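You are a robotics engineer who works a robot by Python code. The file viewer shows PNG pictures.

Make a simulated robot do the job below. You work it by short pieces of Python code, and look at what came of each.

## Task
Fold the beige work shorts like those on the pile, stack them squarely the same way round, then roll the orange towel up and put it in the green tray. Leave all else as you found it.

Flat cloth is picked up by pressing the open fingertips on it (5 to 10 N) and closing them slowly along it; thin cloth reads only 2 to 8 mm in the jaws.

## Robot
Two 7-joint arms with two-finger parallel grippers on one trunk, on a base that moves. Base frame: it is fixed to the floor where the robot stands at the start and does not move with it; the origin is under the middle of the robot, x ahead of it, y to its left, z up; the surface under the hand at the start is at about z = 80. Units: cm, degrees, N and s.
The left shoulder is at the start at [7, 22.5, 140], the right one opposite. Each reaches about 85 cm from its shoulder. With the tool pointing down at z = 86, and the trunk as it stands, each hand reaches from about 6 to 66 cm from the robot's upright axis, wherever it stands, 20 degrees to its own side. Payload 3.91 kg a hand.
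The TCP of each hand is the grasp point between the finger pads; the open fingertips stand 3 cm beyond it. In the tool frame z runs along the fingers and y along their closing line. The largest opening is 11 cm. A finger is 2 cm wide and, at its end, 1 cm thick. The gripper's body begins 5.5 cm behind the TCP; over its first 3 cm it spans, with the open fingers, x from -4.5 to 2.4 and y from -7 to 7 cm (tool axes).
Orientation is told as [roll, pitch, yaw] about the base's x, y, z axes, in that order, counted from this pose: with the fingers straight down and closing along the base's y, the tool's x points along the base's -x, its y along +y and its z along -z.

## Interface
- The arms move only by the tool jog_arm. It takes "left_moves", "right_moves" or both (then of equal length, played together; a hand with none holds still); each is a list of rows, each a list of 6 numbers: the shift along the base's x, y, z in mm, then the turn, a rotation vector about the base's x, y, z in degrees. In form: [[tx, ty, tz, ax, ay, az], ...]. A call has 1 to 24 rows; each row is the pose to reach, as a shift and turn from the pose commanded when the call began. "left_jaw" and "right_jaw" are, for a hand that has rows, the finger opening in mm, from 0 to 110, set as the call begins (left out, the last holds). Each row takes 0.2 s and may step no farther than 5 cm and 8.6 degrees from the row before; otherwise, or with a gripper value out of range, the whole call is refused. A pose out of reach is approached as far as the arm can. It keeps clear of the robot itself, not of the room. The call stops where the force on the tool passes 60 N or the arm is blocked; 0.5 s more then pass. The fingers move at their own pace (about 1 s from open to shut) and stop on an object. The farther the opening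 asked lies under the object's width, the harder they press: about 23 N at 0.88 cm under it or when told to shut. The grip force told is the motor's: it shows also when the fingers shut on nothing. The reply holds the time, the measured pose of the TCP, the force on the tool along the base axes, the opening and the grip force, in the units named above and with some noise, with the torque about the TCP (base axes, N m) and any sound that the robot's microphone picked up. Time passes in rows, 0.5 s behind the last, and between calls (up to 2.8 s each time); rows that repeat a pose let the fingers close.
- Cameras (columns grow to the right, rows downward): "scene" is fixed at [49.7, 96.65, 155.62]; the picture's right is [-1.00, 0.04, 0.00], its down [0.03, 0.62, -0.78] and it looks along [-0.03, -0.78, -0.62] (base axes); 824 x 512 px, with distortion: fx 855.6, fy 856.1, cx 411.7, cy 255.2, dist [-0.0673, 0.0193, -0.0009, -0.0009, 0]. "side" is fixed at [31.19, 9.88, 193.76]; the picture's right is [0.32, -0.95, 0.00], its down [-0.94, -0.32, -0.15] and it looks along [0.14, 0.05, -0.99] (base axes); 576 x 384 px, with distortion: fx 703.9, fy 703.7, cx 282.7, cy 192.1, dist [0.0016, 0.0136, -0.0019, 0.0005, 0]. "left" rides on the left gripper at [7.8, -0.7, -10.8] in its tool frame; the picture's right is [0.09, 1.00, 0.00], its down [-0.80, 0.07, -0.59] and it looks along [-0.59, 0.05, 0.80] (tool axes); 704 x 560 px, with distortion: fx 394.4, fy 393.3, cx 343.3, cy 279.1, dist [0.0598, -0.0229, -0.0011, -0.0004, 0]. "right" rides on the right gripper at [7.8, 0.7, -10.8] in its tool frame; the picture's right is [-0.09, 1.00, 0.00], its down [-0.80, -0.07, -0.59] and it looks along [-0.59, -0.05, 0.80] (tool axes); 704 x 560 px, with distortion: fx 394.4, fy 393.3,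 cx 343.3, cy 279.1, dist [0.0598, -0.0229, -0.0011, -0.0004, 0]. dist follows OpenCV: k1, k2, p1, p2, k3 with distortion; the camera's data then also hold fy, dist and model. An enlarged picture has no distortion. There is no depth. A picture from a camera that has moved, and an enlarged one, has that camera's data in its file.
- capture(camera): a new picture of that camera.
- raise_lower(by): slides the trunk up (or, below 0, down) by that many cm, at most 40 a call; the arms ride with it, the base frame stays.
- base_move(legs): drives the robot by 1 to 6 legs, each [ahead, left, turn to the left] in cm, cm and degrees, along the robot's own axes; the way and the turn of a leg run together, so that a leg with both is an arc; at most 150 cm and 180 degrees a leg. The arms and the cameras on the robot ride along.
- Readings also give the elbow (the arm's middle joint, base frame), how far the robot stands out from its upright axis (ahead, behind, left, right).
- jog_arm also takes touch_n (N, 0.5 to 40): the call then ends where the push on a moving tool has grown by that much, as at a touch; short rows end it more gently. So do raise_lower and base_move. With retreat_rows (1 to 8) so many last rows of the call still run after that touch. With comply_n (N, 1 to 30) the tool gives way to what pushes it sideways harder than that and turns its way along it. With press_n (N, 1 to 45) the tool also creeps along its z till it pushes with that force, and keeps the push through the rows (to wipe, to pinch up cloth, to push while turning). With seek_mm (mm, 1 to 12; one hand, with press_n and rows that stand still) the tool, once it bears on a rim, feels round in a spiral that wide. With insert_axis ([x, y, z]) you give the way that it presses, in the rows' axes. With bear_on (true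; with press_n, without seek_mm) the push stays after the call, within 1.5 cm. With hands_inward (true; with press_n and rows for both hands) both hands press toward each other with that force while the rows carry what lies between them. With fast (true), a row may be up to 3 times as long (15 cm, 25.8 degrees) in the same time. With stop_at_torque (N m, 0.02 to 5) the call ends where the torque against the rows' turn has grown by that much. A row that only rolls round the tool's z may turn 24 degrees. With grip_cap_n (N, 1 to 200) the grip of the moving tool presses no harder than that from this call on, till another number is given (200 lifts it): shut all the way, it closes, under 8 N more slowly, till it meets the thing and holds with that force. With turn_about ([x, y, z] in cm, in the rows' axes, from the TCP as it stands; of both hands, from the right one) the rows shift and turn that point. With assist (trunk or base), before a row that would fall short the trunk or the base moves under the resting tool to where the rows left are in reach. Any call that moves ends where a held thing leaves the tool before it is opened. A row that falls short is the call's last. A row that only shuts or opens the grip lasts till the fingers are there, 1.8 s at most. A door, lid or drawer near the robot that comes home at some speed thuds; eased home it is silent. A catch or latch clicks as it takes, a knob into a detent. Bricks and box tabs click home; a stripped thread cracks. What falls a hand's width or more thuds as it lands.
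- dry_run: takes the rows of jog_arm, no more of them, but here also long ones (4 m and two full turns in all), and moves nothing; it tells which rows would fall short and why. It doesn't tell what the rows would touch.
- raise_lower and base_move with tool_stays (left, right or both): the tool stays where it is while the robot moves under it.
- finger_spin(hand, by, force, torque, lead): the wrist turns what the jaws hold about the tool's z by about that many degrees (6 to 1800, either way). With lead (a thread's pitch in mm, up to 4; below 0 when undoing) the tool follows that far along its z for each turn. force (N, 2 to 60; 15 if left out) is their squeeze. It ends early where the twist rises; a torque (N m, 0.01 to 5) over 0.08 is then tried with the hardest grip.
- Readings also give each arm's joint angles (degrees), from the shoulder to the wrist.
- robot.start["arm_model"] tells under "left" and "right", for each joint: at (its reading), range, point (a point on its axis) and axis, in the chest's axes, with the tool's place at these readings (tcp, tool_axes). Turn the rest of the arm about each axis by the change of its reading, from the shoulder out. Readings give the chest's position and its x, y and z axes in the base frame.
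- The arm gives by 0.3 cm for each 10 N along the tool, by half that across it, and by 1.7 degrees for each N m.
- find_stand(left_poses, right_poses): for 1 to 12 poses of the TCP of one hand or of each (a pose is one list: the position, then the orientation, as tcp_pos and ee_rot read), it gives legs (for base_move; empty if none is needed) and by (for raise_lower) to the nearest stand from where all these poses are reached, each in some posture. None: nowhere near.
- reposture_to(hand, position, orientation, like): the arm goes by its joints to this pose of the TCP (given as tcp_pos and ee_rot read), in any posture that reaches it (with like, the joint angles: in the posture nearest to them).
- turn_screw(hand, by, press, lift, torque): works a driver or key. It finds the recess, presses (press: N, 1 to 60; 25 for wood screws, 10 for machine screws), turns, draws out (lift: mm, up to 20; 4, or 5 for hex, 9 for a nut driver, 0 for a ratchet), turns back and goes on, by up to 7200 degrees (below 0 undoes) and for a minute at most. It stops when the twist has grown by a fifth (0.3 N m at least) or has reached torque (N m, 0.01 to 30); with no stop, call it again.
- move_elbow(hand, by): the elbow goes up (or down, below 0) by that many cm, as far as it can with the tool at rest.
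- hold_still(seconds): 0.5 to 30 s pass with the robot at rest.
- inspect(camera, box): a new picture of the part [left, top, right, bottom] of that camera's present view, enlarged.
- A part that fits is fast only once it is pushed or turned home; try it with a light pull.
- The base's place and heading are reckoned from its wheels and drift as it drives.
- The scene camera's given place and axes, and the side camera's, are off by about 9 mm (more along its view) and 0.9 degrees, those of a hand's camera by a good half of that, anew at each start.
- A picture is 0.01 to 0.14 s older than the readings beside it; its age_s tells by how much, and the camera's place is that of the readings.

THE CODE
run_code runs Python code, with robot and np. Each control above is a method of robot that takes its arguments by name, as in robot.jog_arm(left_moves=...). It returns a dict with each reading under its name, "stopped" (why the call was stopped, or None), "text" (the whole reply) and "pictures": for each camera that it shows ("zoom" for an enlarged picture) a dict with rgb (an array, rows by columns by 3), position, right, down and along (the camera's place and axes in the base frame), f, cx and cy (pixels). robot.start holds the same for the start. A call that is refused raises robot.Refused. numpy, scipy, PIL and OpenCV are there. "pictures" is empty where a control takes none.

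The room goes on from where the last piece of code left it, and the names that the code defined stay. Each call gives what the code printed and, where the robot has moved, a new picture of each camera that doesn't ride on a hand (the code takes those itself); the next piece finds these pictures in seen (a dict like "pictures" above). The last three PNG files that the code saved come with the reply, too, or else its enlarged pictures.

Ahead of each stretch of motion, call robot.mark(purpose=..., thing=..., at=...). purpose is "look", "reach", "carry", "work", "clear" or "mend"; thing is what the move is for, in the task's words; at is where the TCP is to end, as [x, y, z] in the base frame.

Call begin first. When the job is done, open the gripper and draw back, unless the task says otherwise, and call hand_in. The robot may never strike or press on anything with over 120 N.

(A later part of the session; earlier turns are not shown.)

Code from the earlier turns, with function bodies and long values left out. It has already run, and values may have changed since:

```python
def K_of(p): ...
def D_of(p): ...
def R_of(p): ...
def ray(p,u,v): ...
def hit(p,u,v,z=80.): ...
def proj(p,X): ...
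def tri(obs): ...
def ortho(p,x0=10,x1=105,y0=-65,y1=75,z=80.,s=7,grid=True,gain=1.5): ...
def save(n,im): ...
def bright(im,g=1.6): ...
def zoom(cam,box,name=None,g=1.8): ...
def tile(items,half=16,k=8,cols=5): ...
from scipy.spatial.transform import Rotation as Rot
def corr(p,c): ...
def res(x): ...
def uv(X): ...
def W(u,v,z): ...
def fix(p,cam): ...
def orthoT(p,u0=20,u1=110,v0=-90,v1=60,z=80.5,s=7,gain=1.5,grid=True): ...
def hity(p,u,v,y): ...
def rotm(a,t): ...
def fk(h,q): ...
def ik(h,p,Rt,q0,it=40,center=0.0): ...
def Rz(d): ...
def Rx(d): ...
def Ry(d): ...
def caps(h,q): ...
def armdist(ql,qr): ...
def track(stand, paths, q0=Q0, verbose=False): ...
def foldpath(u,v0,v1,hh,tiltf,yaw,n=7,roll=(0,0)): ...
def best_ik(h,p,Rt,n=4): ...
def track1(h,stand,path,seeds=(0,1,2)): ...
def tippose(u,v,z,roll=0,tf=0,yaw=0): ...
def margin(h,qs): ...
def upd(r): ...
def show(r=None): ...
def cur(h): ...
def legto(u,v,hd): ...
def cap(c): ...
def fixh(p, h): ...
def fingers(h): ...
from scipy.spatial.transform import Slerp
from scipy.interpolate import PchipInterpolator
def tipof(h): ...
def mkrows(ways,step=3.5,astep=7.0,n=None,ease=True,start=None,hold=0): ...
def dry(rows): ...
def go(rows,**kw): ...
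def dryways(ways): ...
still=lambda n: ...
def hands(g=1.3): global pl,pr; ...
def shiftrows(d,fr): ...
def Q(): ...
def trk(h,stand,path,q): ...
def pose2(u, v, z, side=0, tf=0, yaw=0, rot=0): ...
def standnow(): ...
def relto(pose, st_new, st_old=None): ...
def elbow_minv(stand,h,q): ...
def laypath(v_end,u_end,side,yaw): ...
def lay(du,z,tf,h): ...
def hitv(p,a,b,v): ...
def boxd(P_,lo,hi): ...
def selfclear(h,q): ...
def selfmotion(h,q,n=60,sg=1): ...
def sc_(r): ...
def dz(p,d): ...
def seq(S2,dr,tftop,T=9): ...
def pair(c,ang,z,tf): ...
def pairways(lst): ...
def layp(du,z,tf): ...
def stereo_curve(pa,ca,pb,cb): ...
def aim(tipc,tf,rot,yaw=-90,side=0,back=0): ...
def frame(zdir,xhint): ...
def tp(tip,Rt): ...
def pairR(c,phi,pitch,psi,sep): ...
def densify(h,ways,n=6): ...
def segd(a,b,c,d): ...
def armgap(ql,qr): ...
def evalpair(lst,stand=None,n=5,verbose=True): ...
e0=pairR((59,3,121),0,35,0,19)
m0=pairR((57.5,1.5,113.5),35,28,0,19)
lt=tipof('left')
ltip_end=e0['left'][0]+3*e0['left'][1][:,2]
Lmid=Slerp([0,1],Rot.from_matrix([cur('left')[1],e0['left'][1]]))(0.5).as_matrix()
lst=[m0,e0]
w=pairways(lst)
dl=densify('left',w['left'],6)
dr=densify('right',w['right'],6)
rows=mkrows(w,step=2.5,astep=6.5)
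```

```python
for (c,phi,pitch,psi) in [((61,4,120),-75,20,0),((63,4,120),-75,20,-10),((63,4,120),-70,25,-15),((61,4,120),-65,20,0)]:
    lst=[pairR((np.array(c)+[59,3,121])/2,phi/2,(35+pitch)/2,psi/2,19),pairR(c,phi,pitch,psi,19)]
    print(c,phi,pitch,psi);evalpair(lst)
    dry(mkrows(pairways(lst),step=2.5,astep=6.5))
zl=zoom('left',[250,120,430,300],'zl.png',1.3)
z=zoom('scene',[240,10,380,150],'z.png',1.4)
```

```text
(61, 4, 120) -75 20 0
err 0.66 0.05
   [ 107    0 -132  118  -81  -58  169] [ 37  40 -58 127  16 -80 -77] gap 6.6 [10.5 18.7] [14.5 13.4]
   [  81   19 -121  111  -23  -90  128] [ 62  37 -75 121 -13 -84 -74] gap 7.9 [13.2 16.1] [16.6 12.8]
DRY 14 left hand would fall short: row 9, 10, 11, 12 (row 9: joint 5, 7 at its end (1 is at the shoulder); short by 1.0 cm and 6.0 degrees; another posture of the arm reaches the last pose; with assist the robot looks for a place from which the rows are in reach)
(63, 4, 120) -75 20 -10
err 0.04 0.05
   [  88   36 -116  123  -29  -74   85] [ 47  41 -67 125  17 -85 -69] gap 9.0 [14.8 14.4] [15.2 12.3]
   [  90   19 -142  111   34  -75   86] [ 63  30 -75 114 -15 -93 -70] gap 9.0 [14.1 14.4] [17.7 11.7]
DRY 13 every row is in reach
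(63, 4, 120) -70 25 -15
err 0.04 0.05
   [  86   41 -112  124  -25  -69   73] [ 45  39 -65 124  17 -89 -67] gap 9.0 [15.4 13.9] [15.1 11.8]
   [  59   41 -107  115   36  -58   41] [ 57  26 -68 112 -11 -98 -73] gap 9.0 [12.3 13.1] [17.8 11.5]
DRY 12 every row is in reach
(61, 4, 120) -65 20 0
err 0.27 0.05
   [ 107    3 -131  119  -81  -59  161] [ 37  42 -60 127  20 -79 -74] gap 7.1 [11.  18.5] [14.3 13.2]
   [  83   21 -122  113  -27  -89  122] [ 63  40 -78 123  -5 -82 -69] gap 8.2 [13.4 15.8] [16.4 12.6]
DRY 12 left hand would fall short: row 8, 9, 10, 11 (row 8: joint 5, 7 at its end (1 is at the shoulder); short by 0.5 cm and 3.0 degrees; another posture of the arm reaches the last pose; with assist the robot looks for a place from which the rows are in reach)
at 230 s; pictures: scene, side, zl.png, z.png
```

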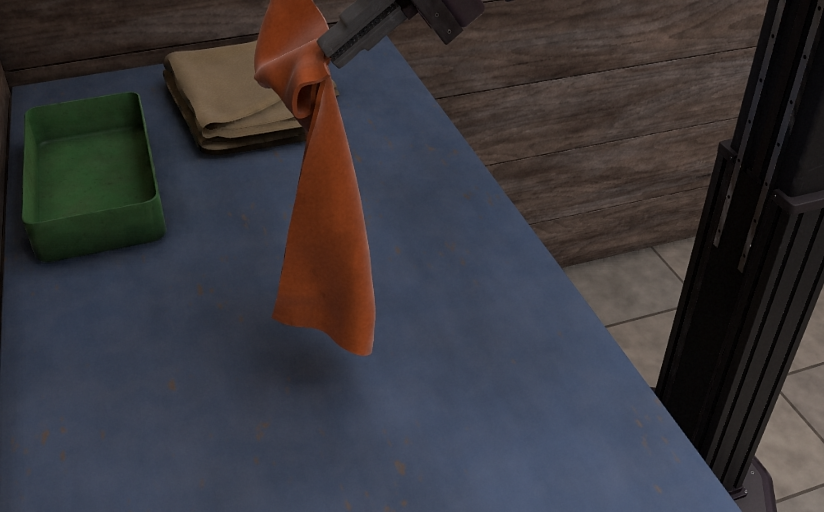

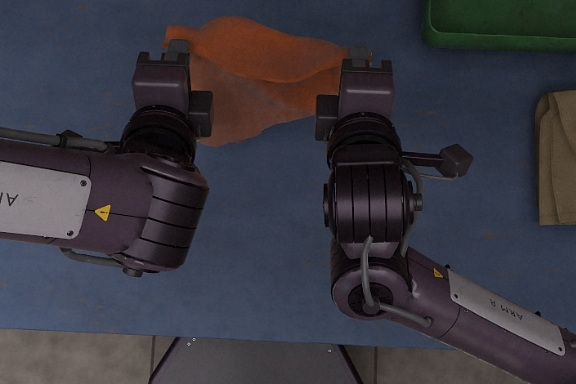

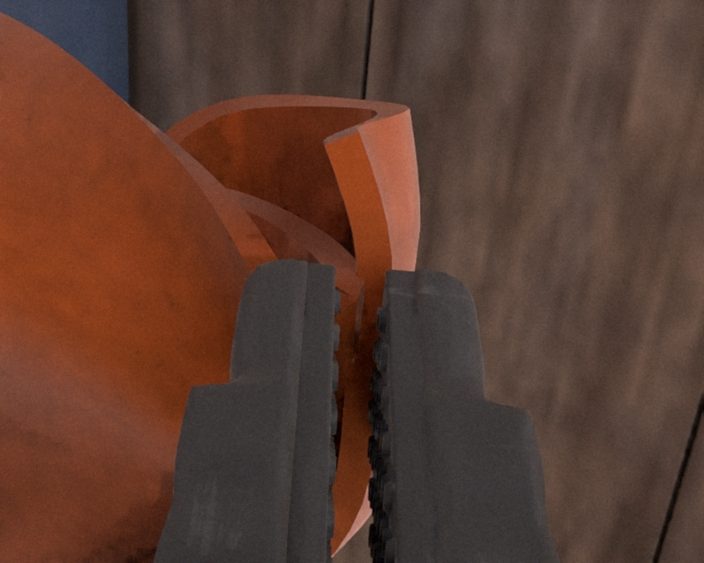

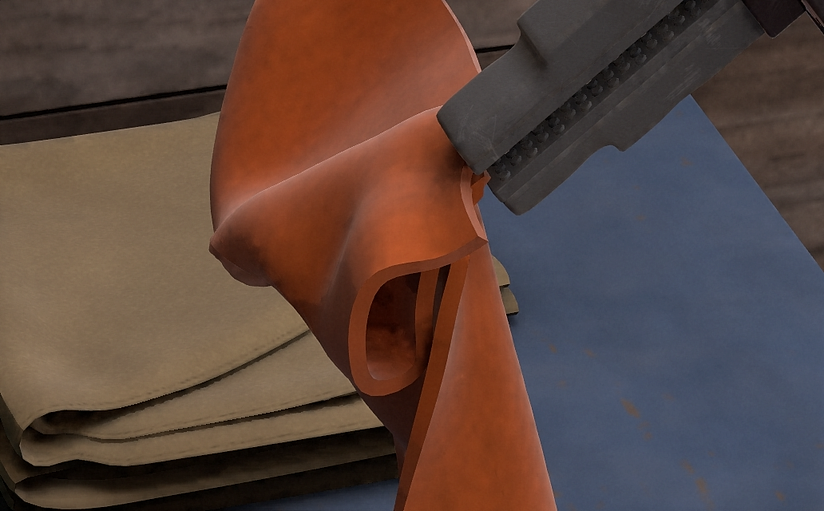

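```python
c,phi,pitch,psi=(63,4,120),-75,20,-10
lst=[pairR((np.array(c)+[59,3,121])/2,phi/2,(35+pitch)/2,psi/2,19),pairR(c,phi,pitch,psi,19)]
rows=mkrows(pairways(lst),step=2.5,astep=6.0)
dry(rows)
robot.mark(purpose='mend',thing='orange towel',at=list(map(float,W(*lst[-1]['right'][0]))))
r=go(rows)
hands(1.2)
```

```text
DRY 14 every row is in reach
t 233.7 stopped: None | base uv [6.5 5.6] hd -0.1 chest z 143.96
  left tip [ 60.35   6.9  111.34] dir [ 0.93 -0.17 -0.34] y [0.26 0.93 0.24] w 0.44 F [ 0.4  0.7 -0.1] q [101, 8, -141, 112, -23, -76, 147] elb [ 43.  31. 148.]
  right tip [ 65.63   1.12 128.67] dir [ 0.93 -0.16 -0.34] y [-0.25 -0.94 -0.25] w 0.3 F [-0.8 -2.1 -2.4] q [72, 30, -90, 115, 24, -94, -95] elb [ 39. -30. 136.]
   ["left joints allow a turn about the tool's z of: [360.0, -200.0]", "right joints allow a turn about the tool's z of: [80.0, -140.0]"]
at 235 s; pictures: scene, side, l.png, r.png
```

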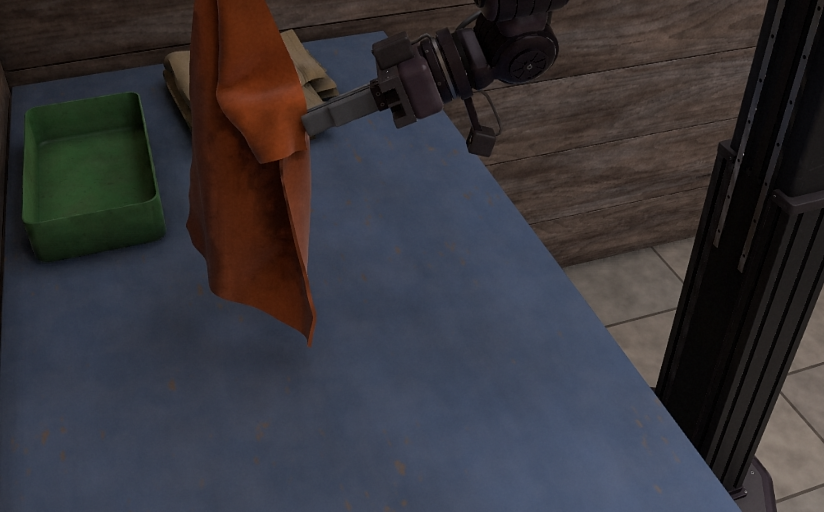

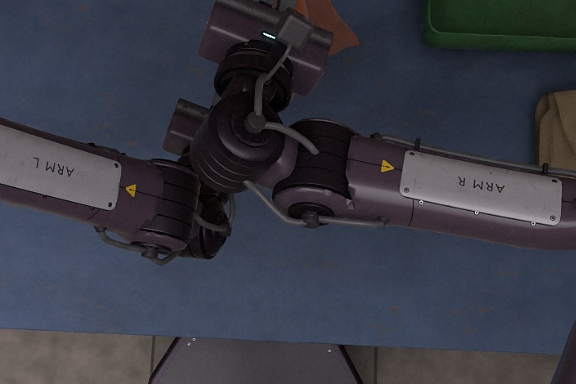

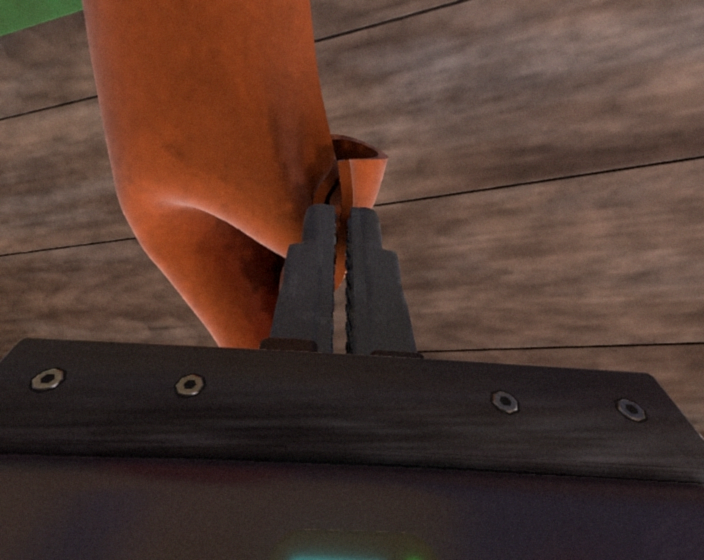

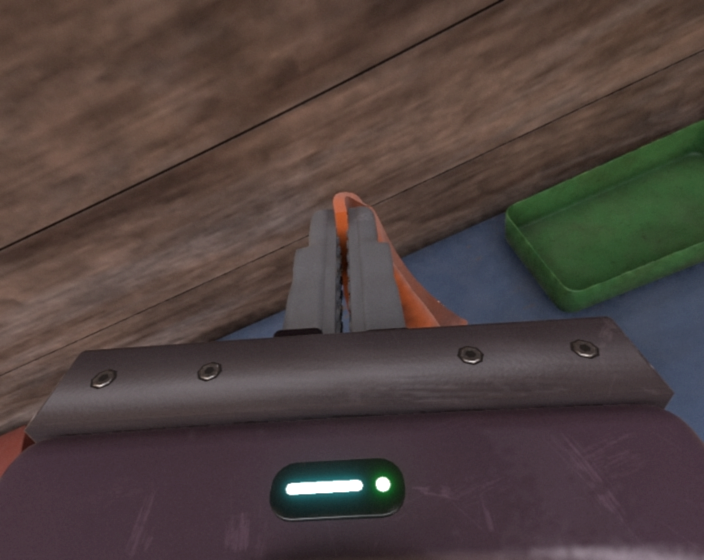

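```python
r=go({'left_moves':still(5)},left_jaw=50)
hands(1.2)
z=zoom('scene',[120,0,520,400],'z.png',1.3)
```

```text
t 238.3 stopped: None | base uv [6.5 5.6] hd -0.1 chest z 143.96
  left tip [ 60.4    6.98 111.37] dir [ 0.92 -0.17 -0.34] y [0.26 0.93 0.24] w 5.01 F [-1.1  0.3 -0.3] q [101, 8, -141, 112, -23, -76, 147] elb [ 43.  31. 148.]
  right tip [ 65.66   1.14 128.67] dir [ 0.93 -0.16 -0.34] y [-0.25 -0.94 -0.24] w 0.3 F [-0.2 -1.7 -4.2] q [72, 30, -91, 115, 24, -94, -95] elb [ 39. -30. 136.]
   ["left joints allow a turn about the tool's z of: [360.0, -200.0]"]
at 241 s; pictures: scene, side, l.png, r.png, z.png
```

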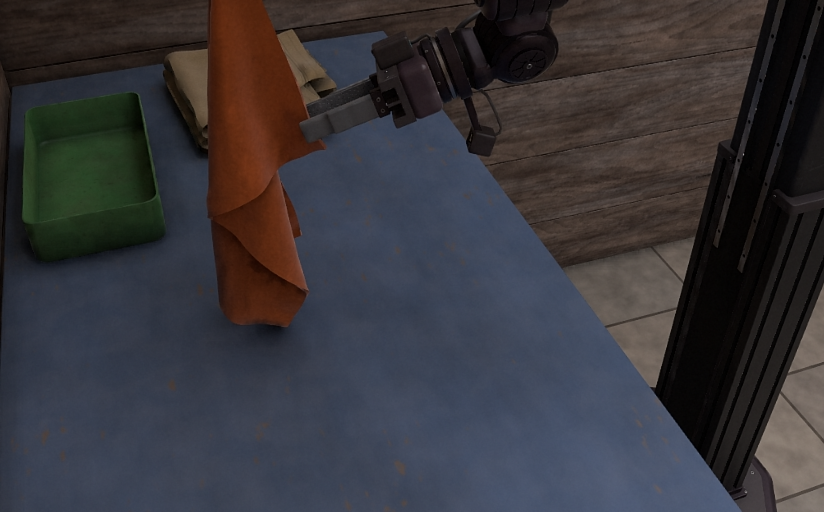

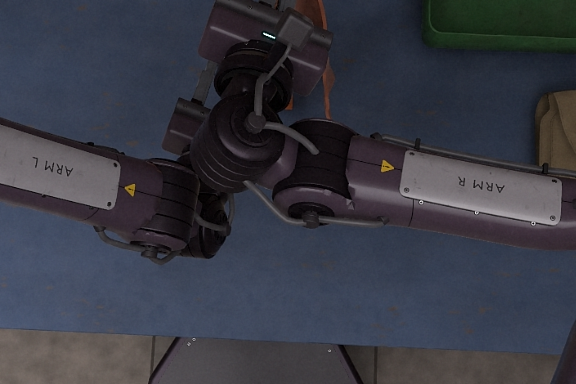

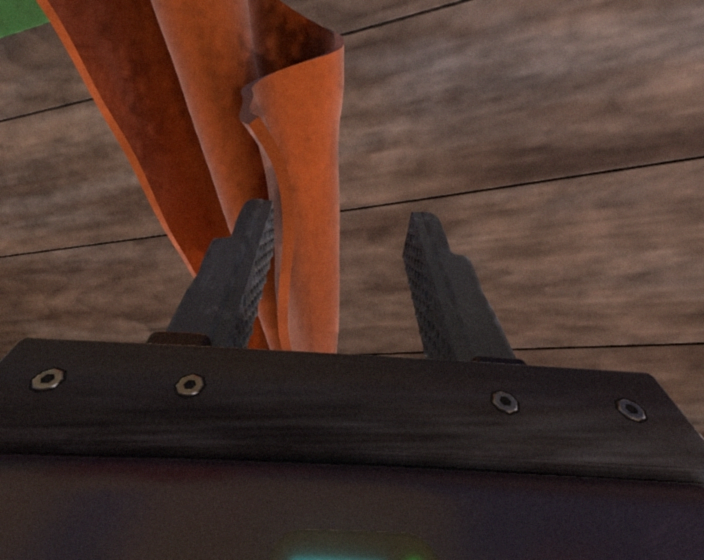

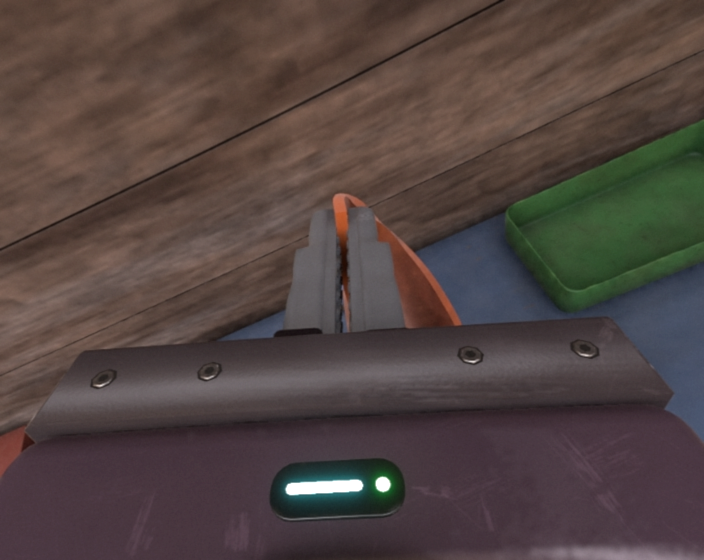

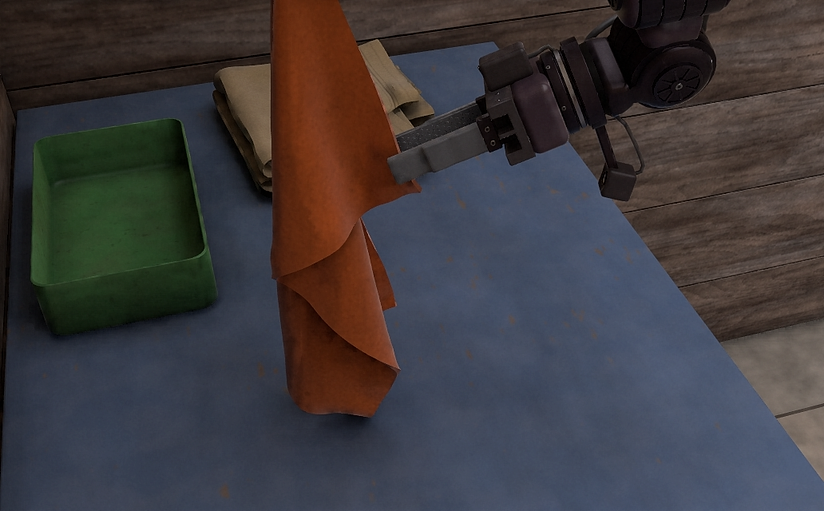

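```python
zl=fixh(zoom('left',[180,60,420,300],'zl.png',1.3),'left')
zs=fix(zoom('scene',[250,70,390,210],'z.png',1.6),'scene')
```

```text
at 243 s; pictures: zl.png, z.png
```

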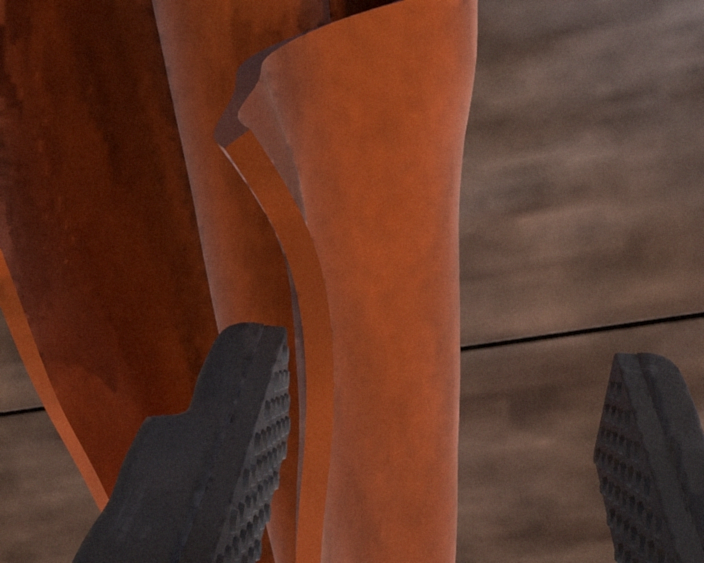

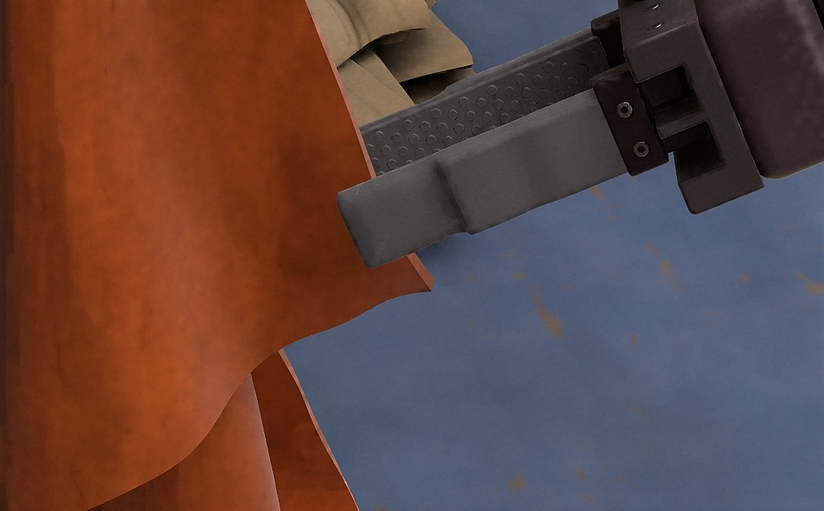

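```python
p0,R_=cur('left');t0=tipof('left')
B=tri([(zl,243,132),(zs,430,291)]);print(B, R_.T@(uv(B[0])-t0))
# reference: tip corner of the +y finger (lower, outer)
T=tri([(zl,665,356),(zs,372,266)]);print(T, R_.T@(uv(T[0])-t0))
T=tri([(zl,285,328),(zs,372,266)])
print(uv(B[0]), np.linalg.norm(uv(B[0])-tipof('right')))
```

```text
(array([ 54.68665153,  21.57170243, 106.91770098]), [0.08764905837345882, 0.08764905837344283]) [ 3.97417711 -3.27572559  0.12384699]
(array([ 55.77276235,  27.46262112, 111.29088648]), [0.19275705413568203, 0.19275705413567096]) [0.92735961 3.48525488 0.23942124]
[ 58.56133522   5.15152582 106.91770098] 23.225366475164922
at 243 s; pictures: none, as the robot has not moved
```

```python
w=[(p0+R_@np.array([1.0,-1.9,0.4]),R_),(p0+R_@np.array([1.8,-2.4,2.5]),R_)]
rows=mkrows({'left':w},step=1.4)
dry(rows)
robot.mark(purpose='reach',thing='orange towel',at=list(map(float,W(*w[-1][0]))))
r=go(rows)
zl=fixh(zoom('left',[220,80,460,320],'zl.png',1.3),'left')
zs=fix(zoom('scene',[230,70,370,210],'z.png',1.6),'scene')
```

```text
DRY 5 every row is in reach
t 244.0 stopped: None | base uv [6.5 5.6] hd -0.1 chest z 143.96
  left tip [ 61.56   4.84 108.3 ] dir [ 0.92 -0.17 -0.34] y [0.26 0.93 0.24] w 5.01 F [-0.1 -0.1  0.3] q [96, 4, -142, 104, -21, -75, 146] elb [ 43.  29. 145.]
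  right tip [ 65.68   1.13 128.65] dir [ 0.93 -0.16 -0.34] y [-0.25 -0.94 -0.24] w 0.3 F [-0.3 -1.8 -4.3] q [72, 30, -91, 115, 24, -94, -95] elb [ 39. -30. 136.]
   ["left joints allow a turn about the tool's z of: [350.0, -200.0]"]
at 246 s; pictures: scene, side, zl.png, z.png
```

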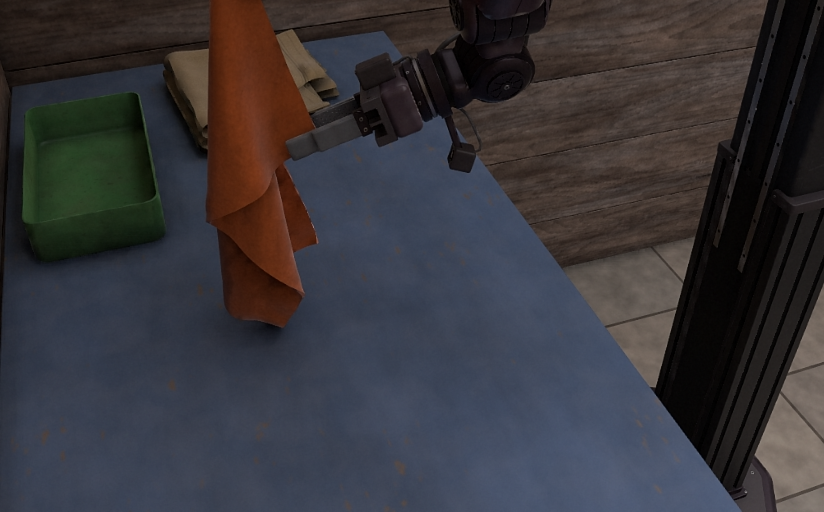

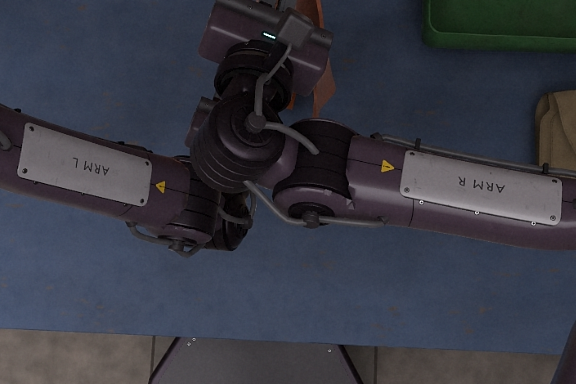

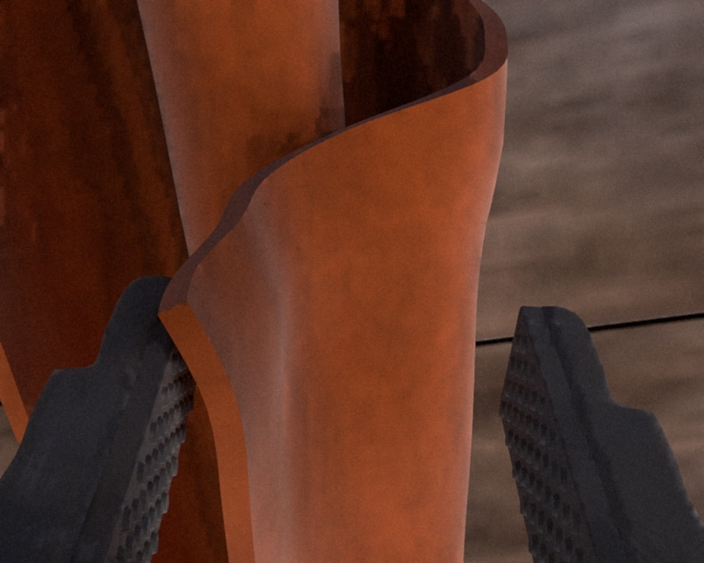

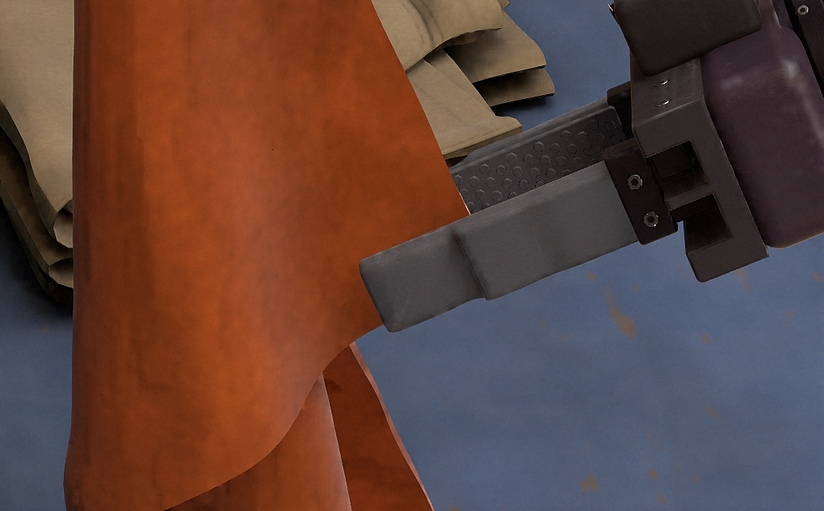

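```python
p0,R_=cur('left')
r=go({'left_moves':shiftrows(R_@np.array([0,-0.6,0]),[0.3,0.7,1,1,1])},left_jaw=0)
hands(1.2)
print(np.linalg.norm(tipof('left')-tipof('right')))
zs=fix(zoom('scene',[230,70,370,210],'z.png',1.6),'scene')
```

```text
t 248.8 stopped: None | base uv [6.5 5.6] hd -0.1 chest z 143.96
  left tip [ 61.38   4.28 108.15] dir [ 0.92 -0.17 -0.34] y [0.26 0.93 0.24] w 0.35 F [ 1.6  0.1 -0.1] q [95, 4, -140, 104, -22, -75, 146] elb [ 43.  28. 145.]
  right tip [ 65.66   1.13 128.67] dir [ 0.93 -0.16 -0.34] y [-0.25 -0.94 -0.24] w 0.3 F [-0.4 -1.7 -4.5] q [72, 30, -91, 115, 24, -94, -95] elb [ 39. -30. 136.]
   ["left joints allow a turn about the tool's z of: [360.0, -200.0]"]
21.19382447467154
at 250 s; pictures: scene, side, l.png, r.png, z.png
```

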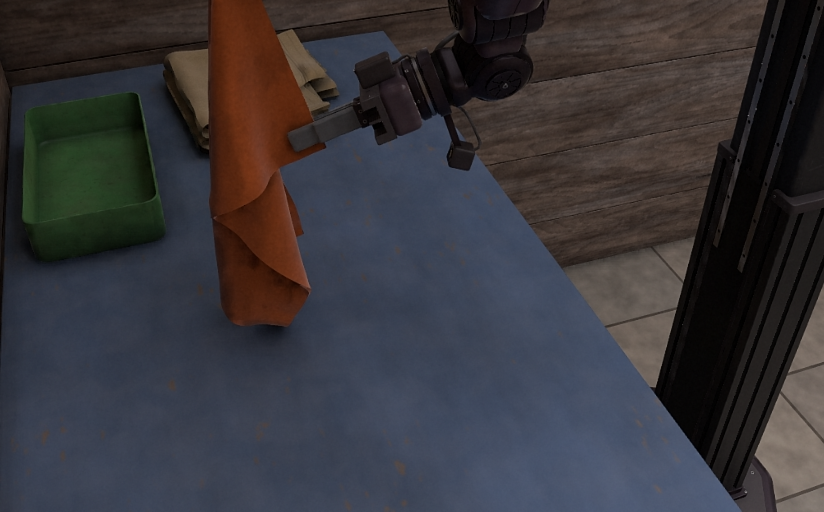

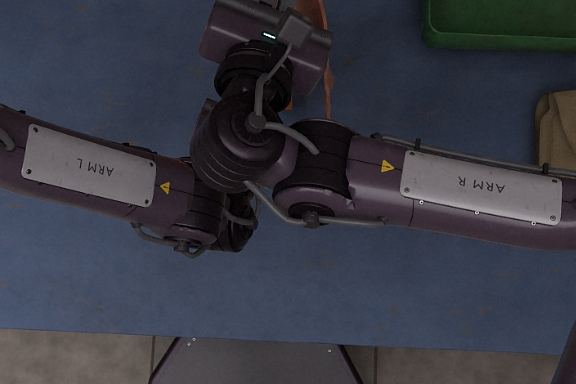

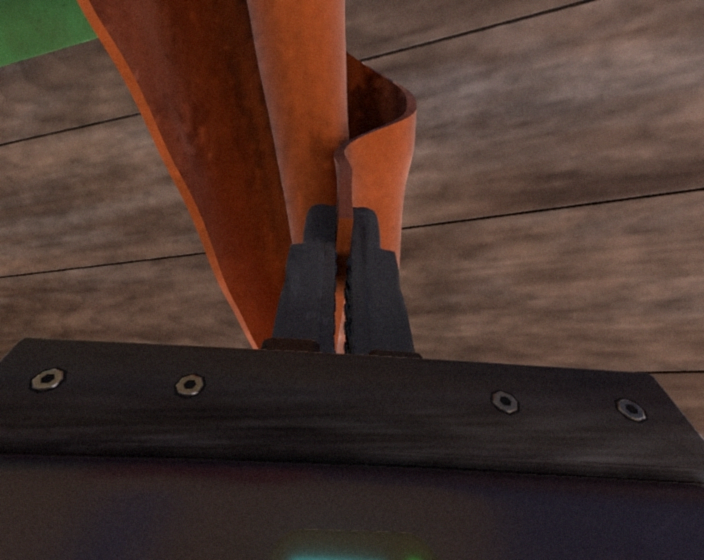

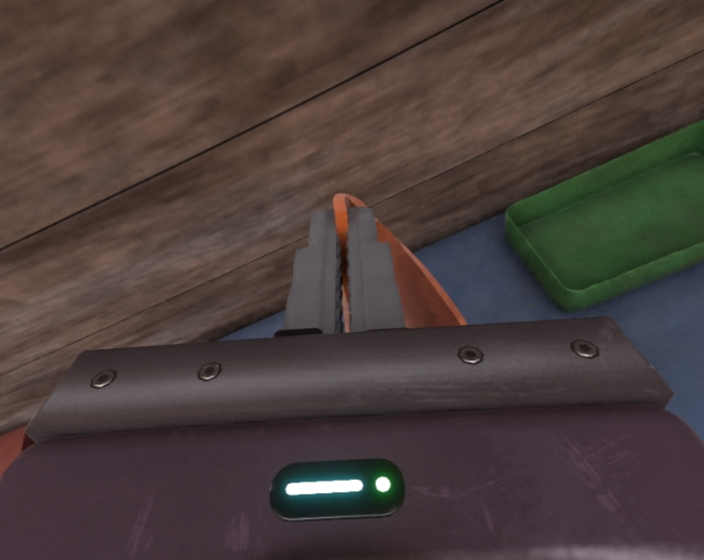

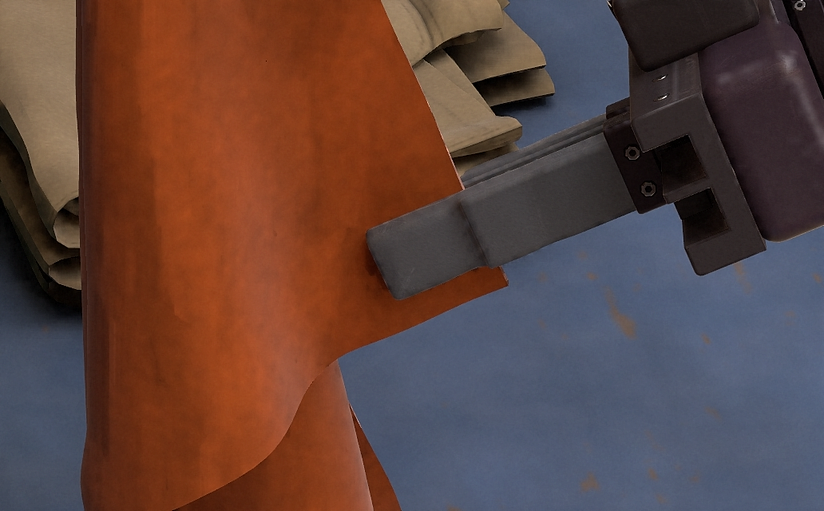

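```python
d=tipof('left')-tipof('right');print(cur('right')[1].T@d,cur('left')[1].T@d)
SEP=21.0
cnow=(tipof('left')+tipof('right'))/2;print(cnow)
def PP(u,z,tf,sep=None,v=5.6,ang=0):
    return pairR((u,v,z),0,90-tf,ang,sep or SEP)
a=PP(50,100,20);b=pair((50,5.6),0,100,20);print(np.abs(a['left'][1]-b['left'][1]).max(),np.abs(a['right'][0]-b['right'][0]).max())
for u0 in (37,41):
    lst=[pairR((59,4,122),-45,38,-5,SEP),pairR((50,5,125),-15,62,0,SEP),PP(u0,125,3)]
    o=evalpair(lst)
    rows=mkrows(pairways(lst),step=2.5,astep=6.0);dry(rows)
```

```text
[-20.81504136   3.07423315   2.5419165 ] [20.78903269 -3.20483804  2.59293824]
[ 63.5195895    2.70572103 118.40608124]
1.1102230246251565e-16 0.0
err 12.44 12.35
   [ 37  39 -57 128 -52 -80  69] [ 34  24 -43 123  11 -96 -95] gap 11.0 [13.6 12.7] [14.8 13.5]
   [   6   13  -29  141    0 -112  -43] [  13    7  -24  136    0 -112  -80] gap 12.1 [6.5 7.6] [ 8.2 11. ]
   [ -10    0  -23  141  -10 -112  -59] [ -10    0  -24  141  -10 -112  -58] gap 8.8 [2.3 9. ] [2.6 9. ]
DRY 19 right hand would fall short: row 11, 12, 13, 14, 15, 16, 17, 18, 19 (row 11: joint 6 at its end (1 is at the shoulder); short by 1.3 cm and 4.0 degrees; another posture of the arm reaches the last pose; with assist the robot looks for a place from which the rows are in reach)
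err 11.76 11.82
   [ 37  39 -57 128 -52 -80  69] [ 34  24 -43 123  11 -96 -95] gap 11.0 [13.6 12.7] [14.8 13.5]
   [   6   13  -29  141    0 -112  -43] [  13    7  -24  136    0 -112  -80] gap 12.1 [6.5 7.6] [ 8.2 11. ]
   [ -12    1  -19  141  -10 -112  -62] [ -12    1  -20  141  -10 -112  -61] gap 13.1 [3.2 9.3] [3.6 9.3]
DRY 18 right hand would fall short: row 11, 12, 13, 14, 15, 16, 17, 18 (row 11: joint 6 at its end (1 is at the shoulder); short by 1.4 cm and 4.0 degrees; another posture of the arm reaches the last pose; with assist the robot looks for a place from which the rows are in reach)
at 250 s; pictures: scene, side
```

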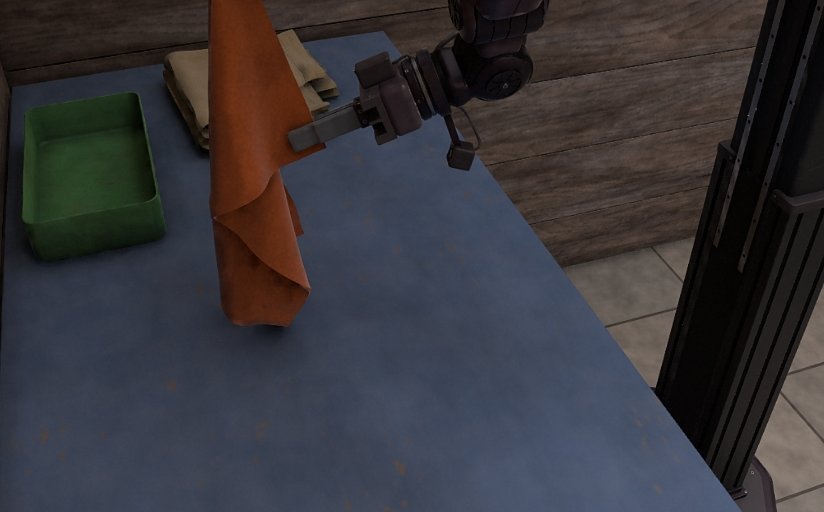

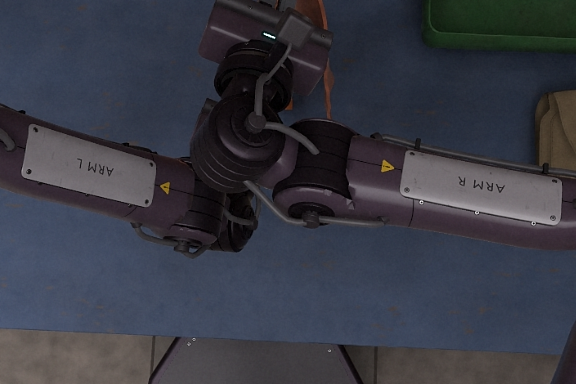

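```python
SEP=20.8
st=standnow()
for u0,z0,tf in [(37,125,0),(40,124,-10),(42,124,10),(45,124,20),(40,122,15)]:
    P=PP(u0,z0,tf)
    for s in (0,1,2):
        w_,qs=track1('right',st,[P['right']],seeds=(s,))
        print(u0,z0,tf,s,round(w_,2),qs[0].round().astype(int),np.round(selfclear('right',qs[0]),1))
import itertools
res=[]
for (m1,m2,e) in itertools.product([((62,4,121),-50,40,0),((58,4,121),-60,45,0),((62,4,119),-40,55,0)],[((52,5,123),-25,70,0),((54,5,122),-10,80,0),((50,5,122),-35,75,0)],[(40,124,5),(44,123,15)]):
    lst=[pairR(*m1,SEP),pairR(*m2,SEP),PP(*e)]
    rows=mkrows(pairways(lst),step=2.5,astep=6.5)
    r=robot.dry_run(**rows);print(m1,m2,e,len(rows['left_moves']),r['text'][:130])
```

```text
37 125 0 0 12.78 [  -5   10  -31  141   10 -112  -66] [3.7 9.7]
37 125 0 1 0.0 [ 127   37 -101  137  -76   28  101] [ 7.7 16.1]
37 125 0 2 0.02 [ 127   37 -102  137  -75   29  101] [ 7.7 16.1]
40 124 -10 0 15.17 [ -17    9  -25  141   10 -112  -71] [ 3.3 10.2]
40 124 -10 1 0.0 [ 120   34 -104  123  -80   33   88] [13.3 16. ]
40 124 -10 2 0.0 [ 123   34 -106  124  -78   34   88] [13.3 16.2]
42 124 10 0 8.4 [  -2    6  -26  141    0 -112  -63] [4.6 9.5]
42 124 10 1 0.03 [ 123   36 -101  135  -79   15   99] [ 9.1 16.4]
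42 124 10 2 0.0 [ 126   35 -105  135  -76   16   99] [ 9.  16.6]
45 124 20 0 5.29 [   3    9  -27  141    0 -112  -62] [5.9 9.3]
45 124 20 1 0.03 [ 123   35 -103  137  -78    4  101] [ 8.5 16.7]
45 124 20 2 0.0 [ 126   34 -106  137  -76    5  101] [ 8.4 16.9]
40 122 15 0 7.22 [  -3   11  -30  141    0 -112  -58] [4.5 9. ]
40 122 15 1 1.42 [115  34 -96 141 -81   6 106] [ 6.2 16.4]
40 122 15 2 1.42 [115  34 -96 141 -81   6 106] [ 6.2 16.4]
((62, 4, 121), -50, 40, 0) ((52, 5, 123), -25, 70, 0) (40, 124, 5) 19 right hand would fall short: row 10, 11, 12, 13, 14, 15, 16, 17, 18, 19 (row 10: joint 6 at its end (1 is at the shoulder); short 
((62, 4, 121), -50, 40, 0) ((52, 5, 123), -25, 70, 0) (44, 123, 15) 17 right hand would fall short: row 10, 11, 12, 13, 14, 15, 16, 17 (row 10: joint 6 at its end (1 is at the shoulder); short by 1.0 c
((62, 4, 121), -50, 40, 0) ((54, 5, 122), -10, 80, 0) (40, 124, 5) 21 right hand would fall short: row 11, 12, 13, 14, 15, 16, 17, 18, 19, 20, 21 (row 11: joint 6 at its end (1 is at the shoulder); sh
((62, 4, 121), -50, 40, 0) ((54, 5, 122), -10, 80, 0) (44, 123, 15) 20 right hand would fall short: row 11, 12, 13, 14, 15, 16, 17, 18, 19, 20 (row 11: joint 6 at its end (1 is at the shoulder); short 
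((62, 4, 121), -50, 40, 0) ((50, 5, 122), -35, 75, 0) (40, 124, 5) 19 right hand would fall short: row 10, 11, 12, 13, 14, 15, 16, 17, 18, 19 (row 10: joint 6 at its end (1 is at the shoulder); short 
((62, 4, 121), -50, 40, 0) ((50, 5, 122), -35, 75, 0) (44, 123, 15) 18 right hand would fall short: row 10, 11, 12, 13, 14, 15, 16, 17, 18 (row 10: joint 6 at its end (1 is at the shoulder); short by 1
((58, 4, 121), -60, 45, 0) ((52, 5, 123), -25, 70, 0) (40, 124, 5) 20 left hand would fall short: row 8, 9, 10, 11, 12, 13, 14, 15, 16, 17, 18, 19, 20 (row 8: the arm would meet the robot's body; shor
((58, 4, 121), -60, 45, 0) ((52, 5, 123), -25, 70, 0) (44, 123, 15) 18 left hand would fall short: row 8, 9, 10, 11, 12, 13, 14, 15, 16, 17, 18 (row 8: the arm would meet the robot's body; short by 1.1
((58, 4, 121), -60, 45, 0) ((54, 5, 122), -10, 80, 0) (40, 124, 5) 23 left hand would fall short: row 9, 10, 11, 12, 13, 14, 15, 16, 17, 18, 19, 20, 21, 22, 23 (row 9: the arm would meet the robot's b
((58, 4, 121), -60, 45, 0) ((54, 5, 122), -10, 80, 0) (44, 123, 15) 21 left hand would fall short: row 8, 9, 10, 11, 12, 13, 14, 15, 16, 17, 18, 19, 20, 21 (row 8: the arm would meet the robot's body; 
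((58, 4, 121), -60, 45, 0) ((50, 5, 122), -35, 75, 0) (40, 124, 5) 19 left hand would fall short: row 8, 9, 10, 11, 12, 13, 14, 15, 16, 17, 18, 19 (row 8: the arm would meet the robot's body; short by
((58, 4, 121), -60, 45, 0) ((50, 5, 122), -35, 75, 0) (44, 123, 15) 18 left hand would fall short: row 8, 9, 10, 11, 12, 13, 14, 15, 16, 17, 18 (row 8: the arm would meet the robot's body; short by 1.7
((62, 4, 119), -40, 55, 0) ((52, 5, 123), -25, 70, 0) (40, 124, 5) 20 right hand would fall short: row 12, 13, 14, 15, 16, 17, 18, 19, 20 (row 12: joint 6 at its end (1 is at the shoulder); short by 3
((62, 4, 119), -40, 55, 0) ((52, 5, 123), -25, 70, 0) (44, 123, 15) 18 right hand would fall short: row 11, 12, 13, 14, 15, 16, 17, 18 (row 11: joint 6 at its end (1 is at the shoulder); short by 1.1 c
((62, 4, 119), -40, 55, 0) ((54, 5, 122), -10, 80, 0) (40, 124, 5) 21 right hand would fall short: row 12, 13, 14, 15, 16, 17, 18, 19, 20, 21 (row 12: joint 6 at its end (1 is at the shoulder); short 
((62, 4, 119), -40, 55, 0) ((54, 5, 122), -10, 80, 0) (44, 123, 15) 20 right hand would fall short: row 12, 13, 14, 15, 16, 17, 18, 19, 20 (row 12: joint 6 at its end (1 is at the shoulder); short by 1
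((62, 4, 119), -40, 55, 0) ((50, 5, 122), -35, 75, 0) (40, 124, 5) 20 right hand would fall short: row 11, 12, 13, 14, 15, 16, 17, 18, 19, 20 (row 11: joint 6 at its end (1 is at the shoulder); short 
((62, 4, 119), -40, 55, 0) ((50, 5, 122), -35, 75, 0) (44, 123, 15) 20 right hand would fall short: row 12, 13, 14, 15, 16, 17, 18, 19, 20 (row 12: joint 6 at its end (1 is at the shoulder); short by 2
at 250 s; pictures: scene, side
```

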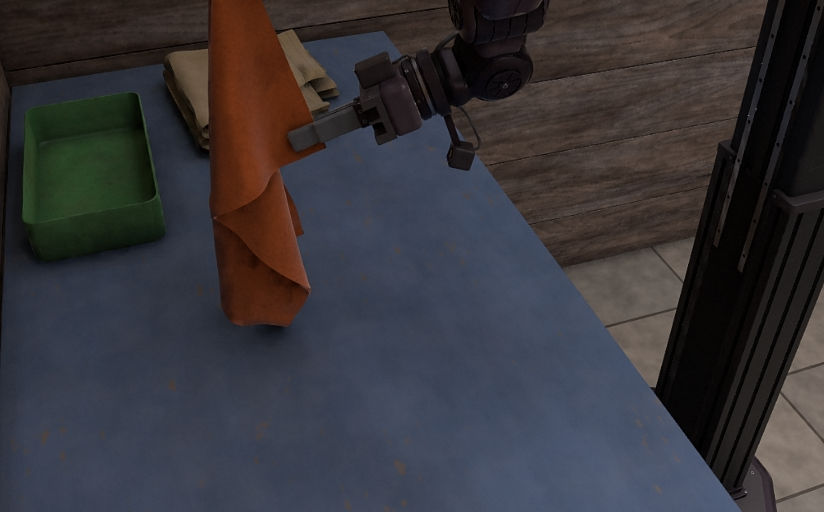

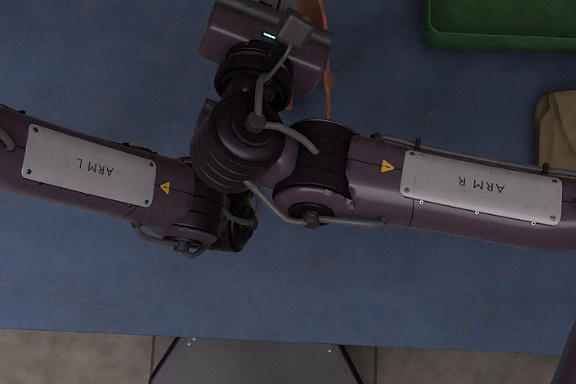

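```python
lst=[pairR((68,4,121),-48,25,-6,SEP),pairR((77,5,124),-20,32,-2,SEP),PP(84,125,52)]
o=evalpair(lst)
rows=mkrows(pairways(lst),step=2.5,astep=6.0);dry(rows)
lst2=lst+[PP(72,108,45),PP(56,92,30),PP(43,85,0),PP(44,84,-25)]
o=evalpair(lst2)
dryways(pairways(lst2))
for su,cz in [(6.5,144),(6.5,134),(6.5,126),(12,140),(12,132),(16,136)]:
    out=[]
    for tf in (-60,-50,-40,-20,0,30,55,70):
        w_,qs=track1('right',(su,5.6,0,cz),[PP(43,83,tf,14)['right']],seeds=(0,))
        out.append('%d:%.1f(%d,%d,%d)'%(tf,w_,qs[0][0],qs[0][3],qs[0][5]))
    print(su,cz,' '.join(out))
```

```text
err 0.05 0.05
   [  85   36 -120  111    2  -66   68] [ 48  32 -59 111   8 -80 -79] gap 10.8 [18.9 13.9] [19.5 13.5]
   [ 67  37 -74  96 -36 -56  37] [ 42  16 -34  93  -8 -72 -64] gap 10.8 [25.2 13.1] [19.  13.1]
   [ 74  24 -64  70 -48 -48  12] [ 49   9 -29  74 -18 -67 -44] gap 10.8 [25.2 13.4] [18.3 12.3]
DRY 15 every row is in reach
err 0.05 0.05
   [  85   36 -120  111    2  -66   68] [ 48  32 -59 111   8 -80 -79] gap 10.8 [18.9 13.9] [19.5 13.5]
   [ 67  37 -74  96 -36 -56  37] [ 42  16 -34  93  -8 -72 -64] gap 10.8 [25.2 13.1] [19.  13.1]
   [ 74  24 -64  70 -48 -48  12] [ 49   9 -29  74 -18 -67 -44] gap 10.8 [25.2 13.4] [18.3 12.3]
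   [ 52  34 -68  90 -35 -55  11] [ 31  24 -43  91 -16 -64 -27] gap 10.8 [23.8 12.5] [18.9 11.9]
   [ 32  37 -71  96 -26 -58   7] [ 16  31 -54  96 -13 -62 -19] gap 10.8 [17.8 12.1] [15.6 11.8]
   [ 18  25 -49  84 -69 -58  23] [  0  11 -23  87 -54 -77 -13] gap 10.8 [16.2 12.4] [12.6  9.9]
   [ 50   9 -84  42 -81 -12  31] [  11   -8   -1   61  -39 -100  -45] gap 10.8 [16.8 16.7] [5.6 9. ]
DRY every row is in reach
6.5 144 -60:7.6(46,5,-96) -50:1.2(41,5,-94) -40:0.0(27,30,-99) -20:0.0(7,65,-94) 0:0.0(0,83,-76) 30:0.0(28,92,-60) 55:0.0(39,74,-69) 70:2.7(37,56,-96)
6.5 134 -60:1.3(47,5,-112) -50:1.6(46,5,-112) -40:4.2(12,66,-112) -20:0.0(0,86,-112) 0:0.0(-8,102,-95) 30:0.0(32,112,-72) 55:0.0(67,105,-90) 70:0.0(57,94,-105)
6.5 126 -60:7.7(51,5,-112) -50:11.9(9,74,-112) -40:9.3(0,91,-112) -20:4.1(-4,104,-112) 0:0.0(-9,113,-109) 30:0.0(15,125,-82) 55:0.0(69,120,-95) 70:0.0(68,112,-109)
12 140 -60:0.0(34,14,-112) -50:1.9(17,44,-112) -40:0.7(5,66,-112) -20:0.0(-6,85,-102) 0:0.0(-12,99,-83) 30:0.0(40,105,-70) 55:0.0(53,92,-93) 70:0.0(41,77,-108)
12 132 -60:5.6(42,5,-112) -50:8.4(0,78,-112) -40:6.0(-4,89,-112) -20:0.8(-9,102,-112) 0:0.0(-17,113,-97) 30:0.0(42,121,-78) 55:0.0(63,112,-99) 70:0.8(55,102,-112)
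16 136 -60:3.8(36,5,-112) -50:5.9(-3,76,-112) -40:3.5(-7,86,-112) -20:0.0(-16,99,-108) 0:0.0(-19,111,-89) 30:0.0(51,116,-78) 55:0.0(53,104,-102) 70:1.6(46,93,-112)
at 250 s; pictures: scene, side
```

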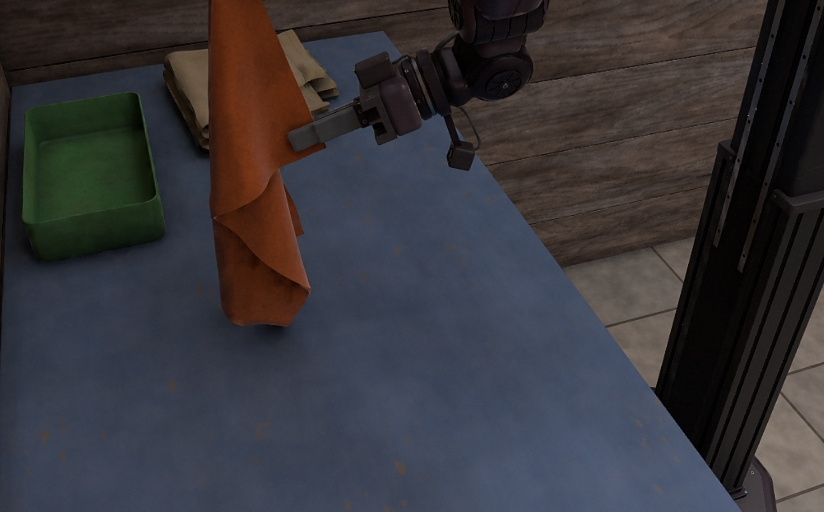

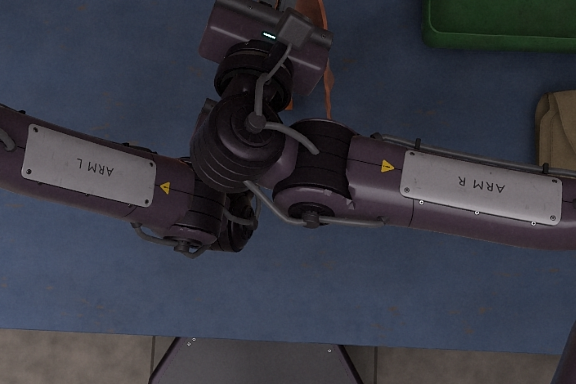

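```python
def sweep(h,d,cz,sep=14,tfs=None,seed=0):
    tfs=tfs if tfs is not None else np.arange(-65,86,10)
    st=(0,5.6,0,cz)
    i0=int(np.argmin(np.abs(tfs-5)))
    w_,qs=track1(h,st,[PP(d,83,tfs[i0],sep)[h]],seeds=(seed,))
    if w_>0.3: return None
    lo=hi=tfs[i0];Qs={tfs[i0]:qs[0]}
    for dirn in (-1,1):
        q=qs[0];i=i0+dirn
        while 0<=i<len(tfs):
            e,qq=trk(h,st,[PP(d,83,tfs[i],sep)[h]],q)
            q=qq[0];sc=selfclear(h,q)
            if e>0.3 or sc[0]<1.5 or sc[1]<8.5: break
            Qs[tfs[i]]=q;lo=min(lo,tfs[i]);hi=max(hi,tfs[i]);i+=dirn
    return lo,hi,Qs
for seed in (0,1):
  print('seed',seed)
  for cz in (144,136,128,120):
    out=[]
    for d in (28,33,38,43,48,55,62,70):
        s=sweep('right',d,cz,seed=seed)
        out.append('%d:%s'%(d,'--' if s is None else '[%d,%d]'%s[:2]))
    print(cz,' '.join(out))
s=sweep('right',38,136,seed=1)
for k in sorted(s[2]): print(k,s[2][k].round().astype(int))
```

```text
seed 0
144 28:[-55,85] 33:[-45,85] 38:[-35,85] 43:[-25,85] 48:[-15,85] 55:[-5,85] 62:-- 70:--
136 28:[-25,65] 33:[-25,45] 38:[-25,85] 43:[-45,85] 48:[-35,85] 55:[-15,85] 62:[5,85] 70:--
128 28:[-5,5] 33:[-5,65] 38:[-5,75] 43:[-5,75] 48:[-15,85] 55:[-25,85] 62:[-5,85] 70:--
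120 28:[5,5] 33:[5,15] 38:-- 43:[5,75] 48:[5,85] 55:[5,85] 62:[-15,85] 70:[5,85]
seed 1
144 28:[-45,35] 33:[-35,85] 38:[-25,75] 43:[-15,75] 48:[-15,75] 55:[5,75] 62:-- 70:--
136 28:[-55,65] 33:[-45,65] 38:[-35,75] 43:[-25,85] 48:[-15,85] 55:[-5,85] 62:[5,85] 70:--
128 28:[-55,25] 33:[-45,65] 38:[-45,75] 43:[-35,75] 48:[-25,85] 55:[-15,85] 62:[5,85] 70:--
120 28:[-65,15] 33:[-55,25] 38:[-45,35] 43:[-35,55] 48:[-25,85] 55:[-15,85] 62:[-5,85] 70:--
-35 [  67   -2 -119   39  -81   30   41]
-25 [  67   10 -107   61  -76   10   52]
-15 [  67   17 -105   76  -71   -3   59]
-5 [  68   21 -107   87  -66  -15   65]
5 [  71   22 -115   96  -58  -25   71]
15 [  64   26 -110  101  -56  -42   68]
25 [  57   30 -108  105  -46  -59   58]
35 [  60   29 -120  107  -22  -69   47]
45 [  66   19 -138  105   -3  -77   48]
55 [  66    7 -144  100  -28  -86   82]
65 [  59    2 -144   92  -44  -97   98]
75 [  52    0 -144   82  -51 -107  106]
at 250 s; pictures: none, as the robot has not moved
```

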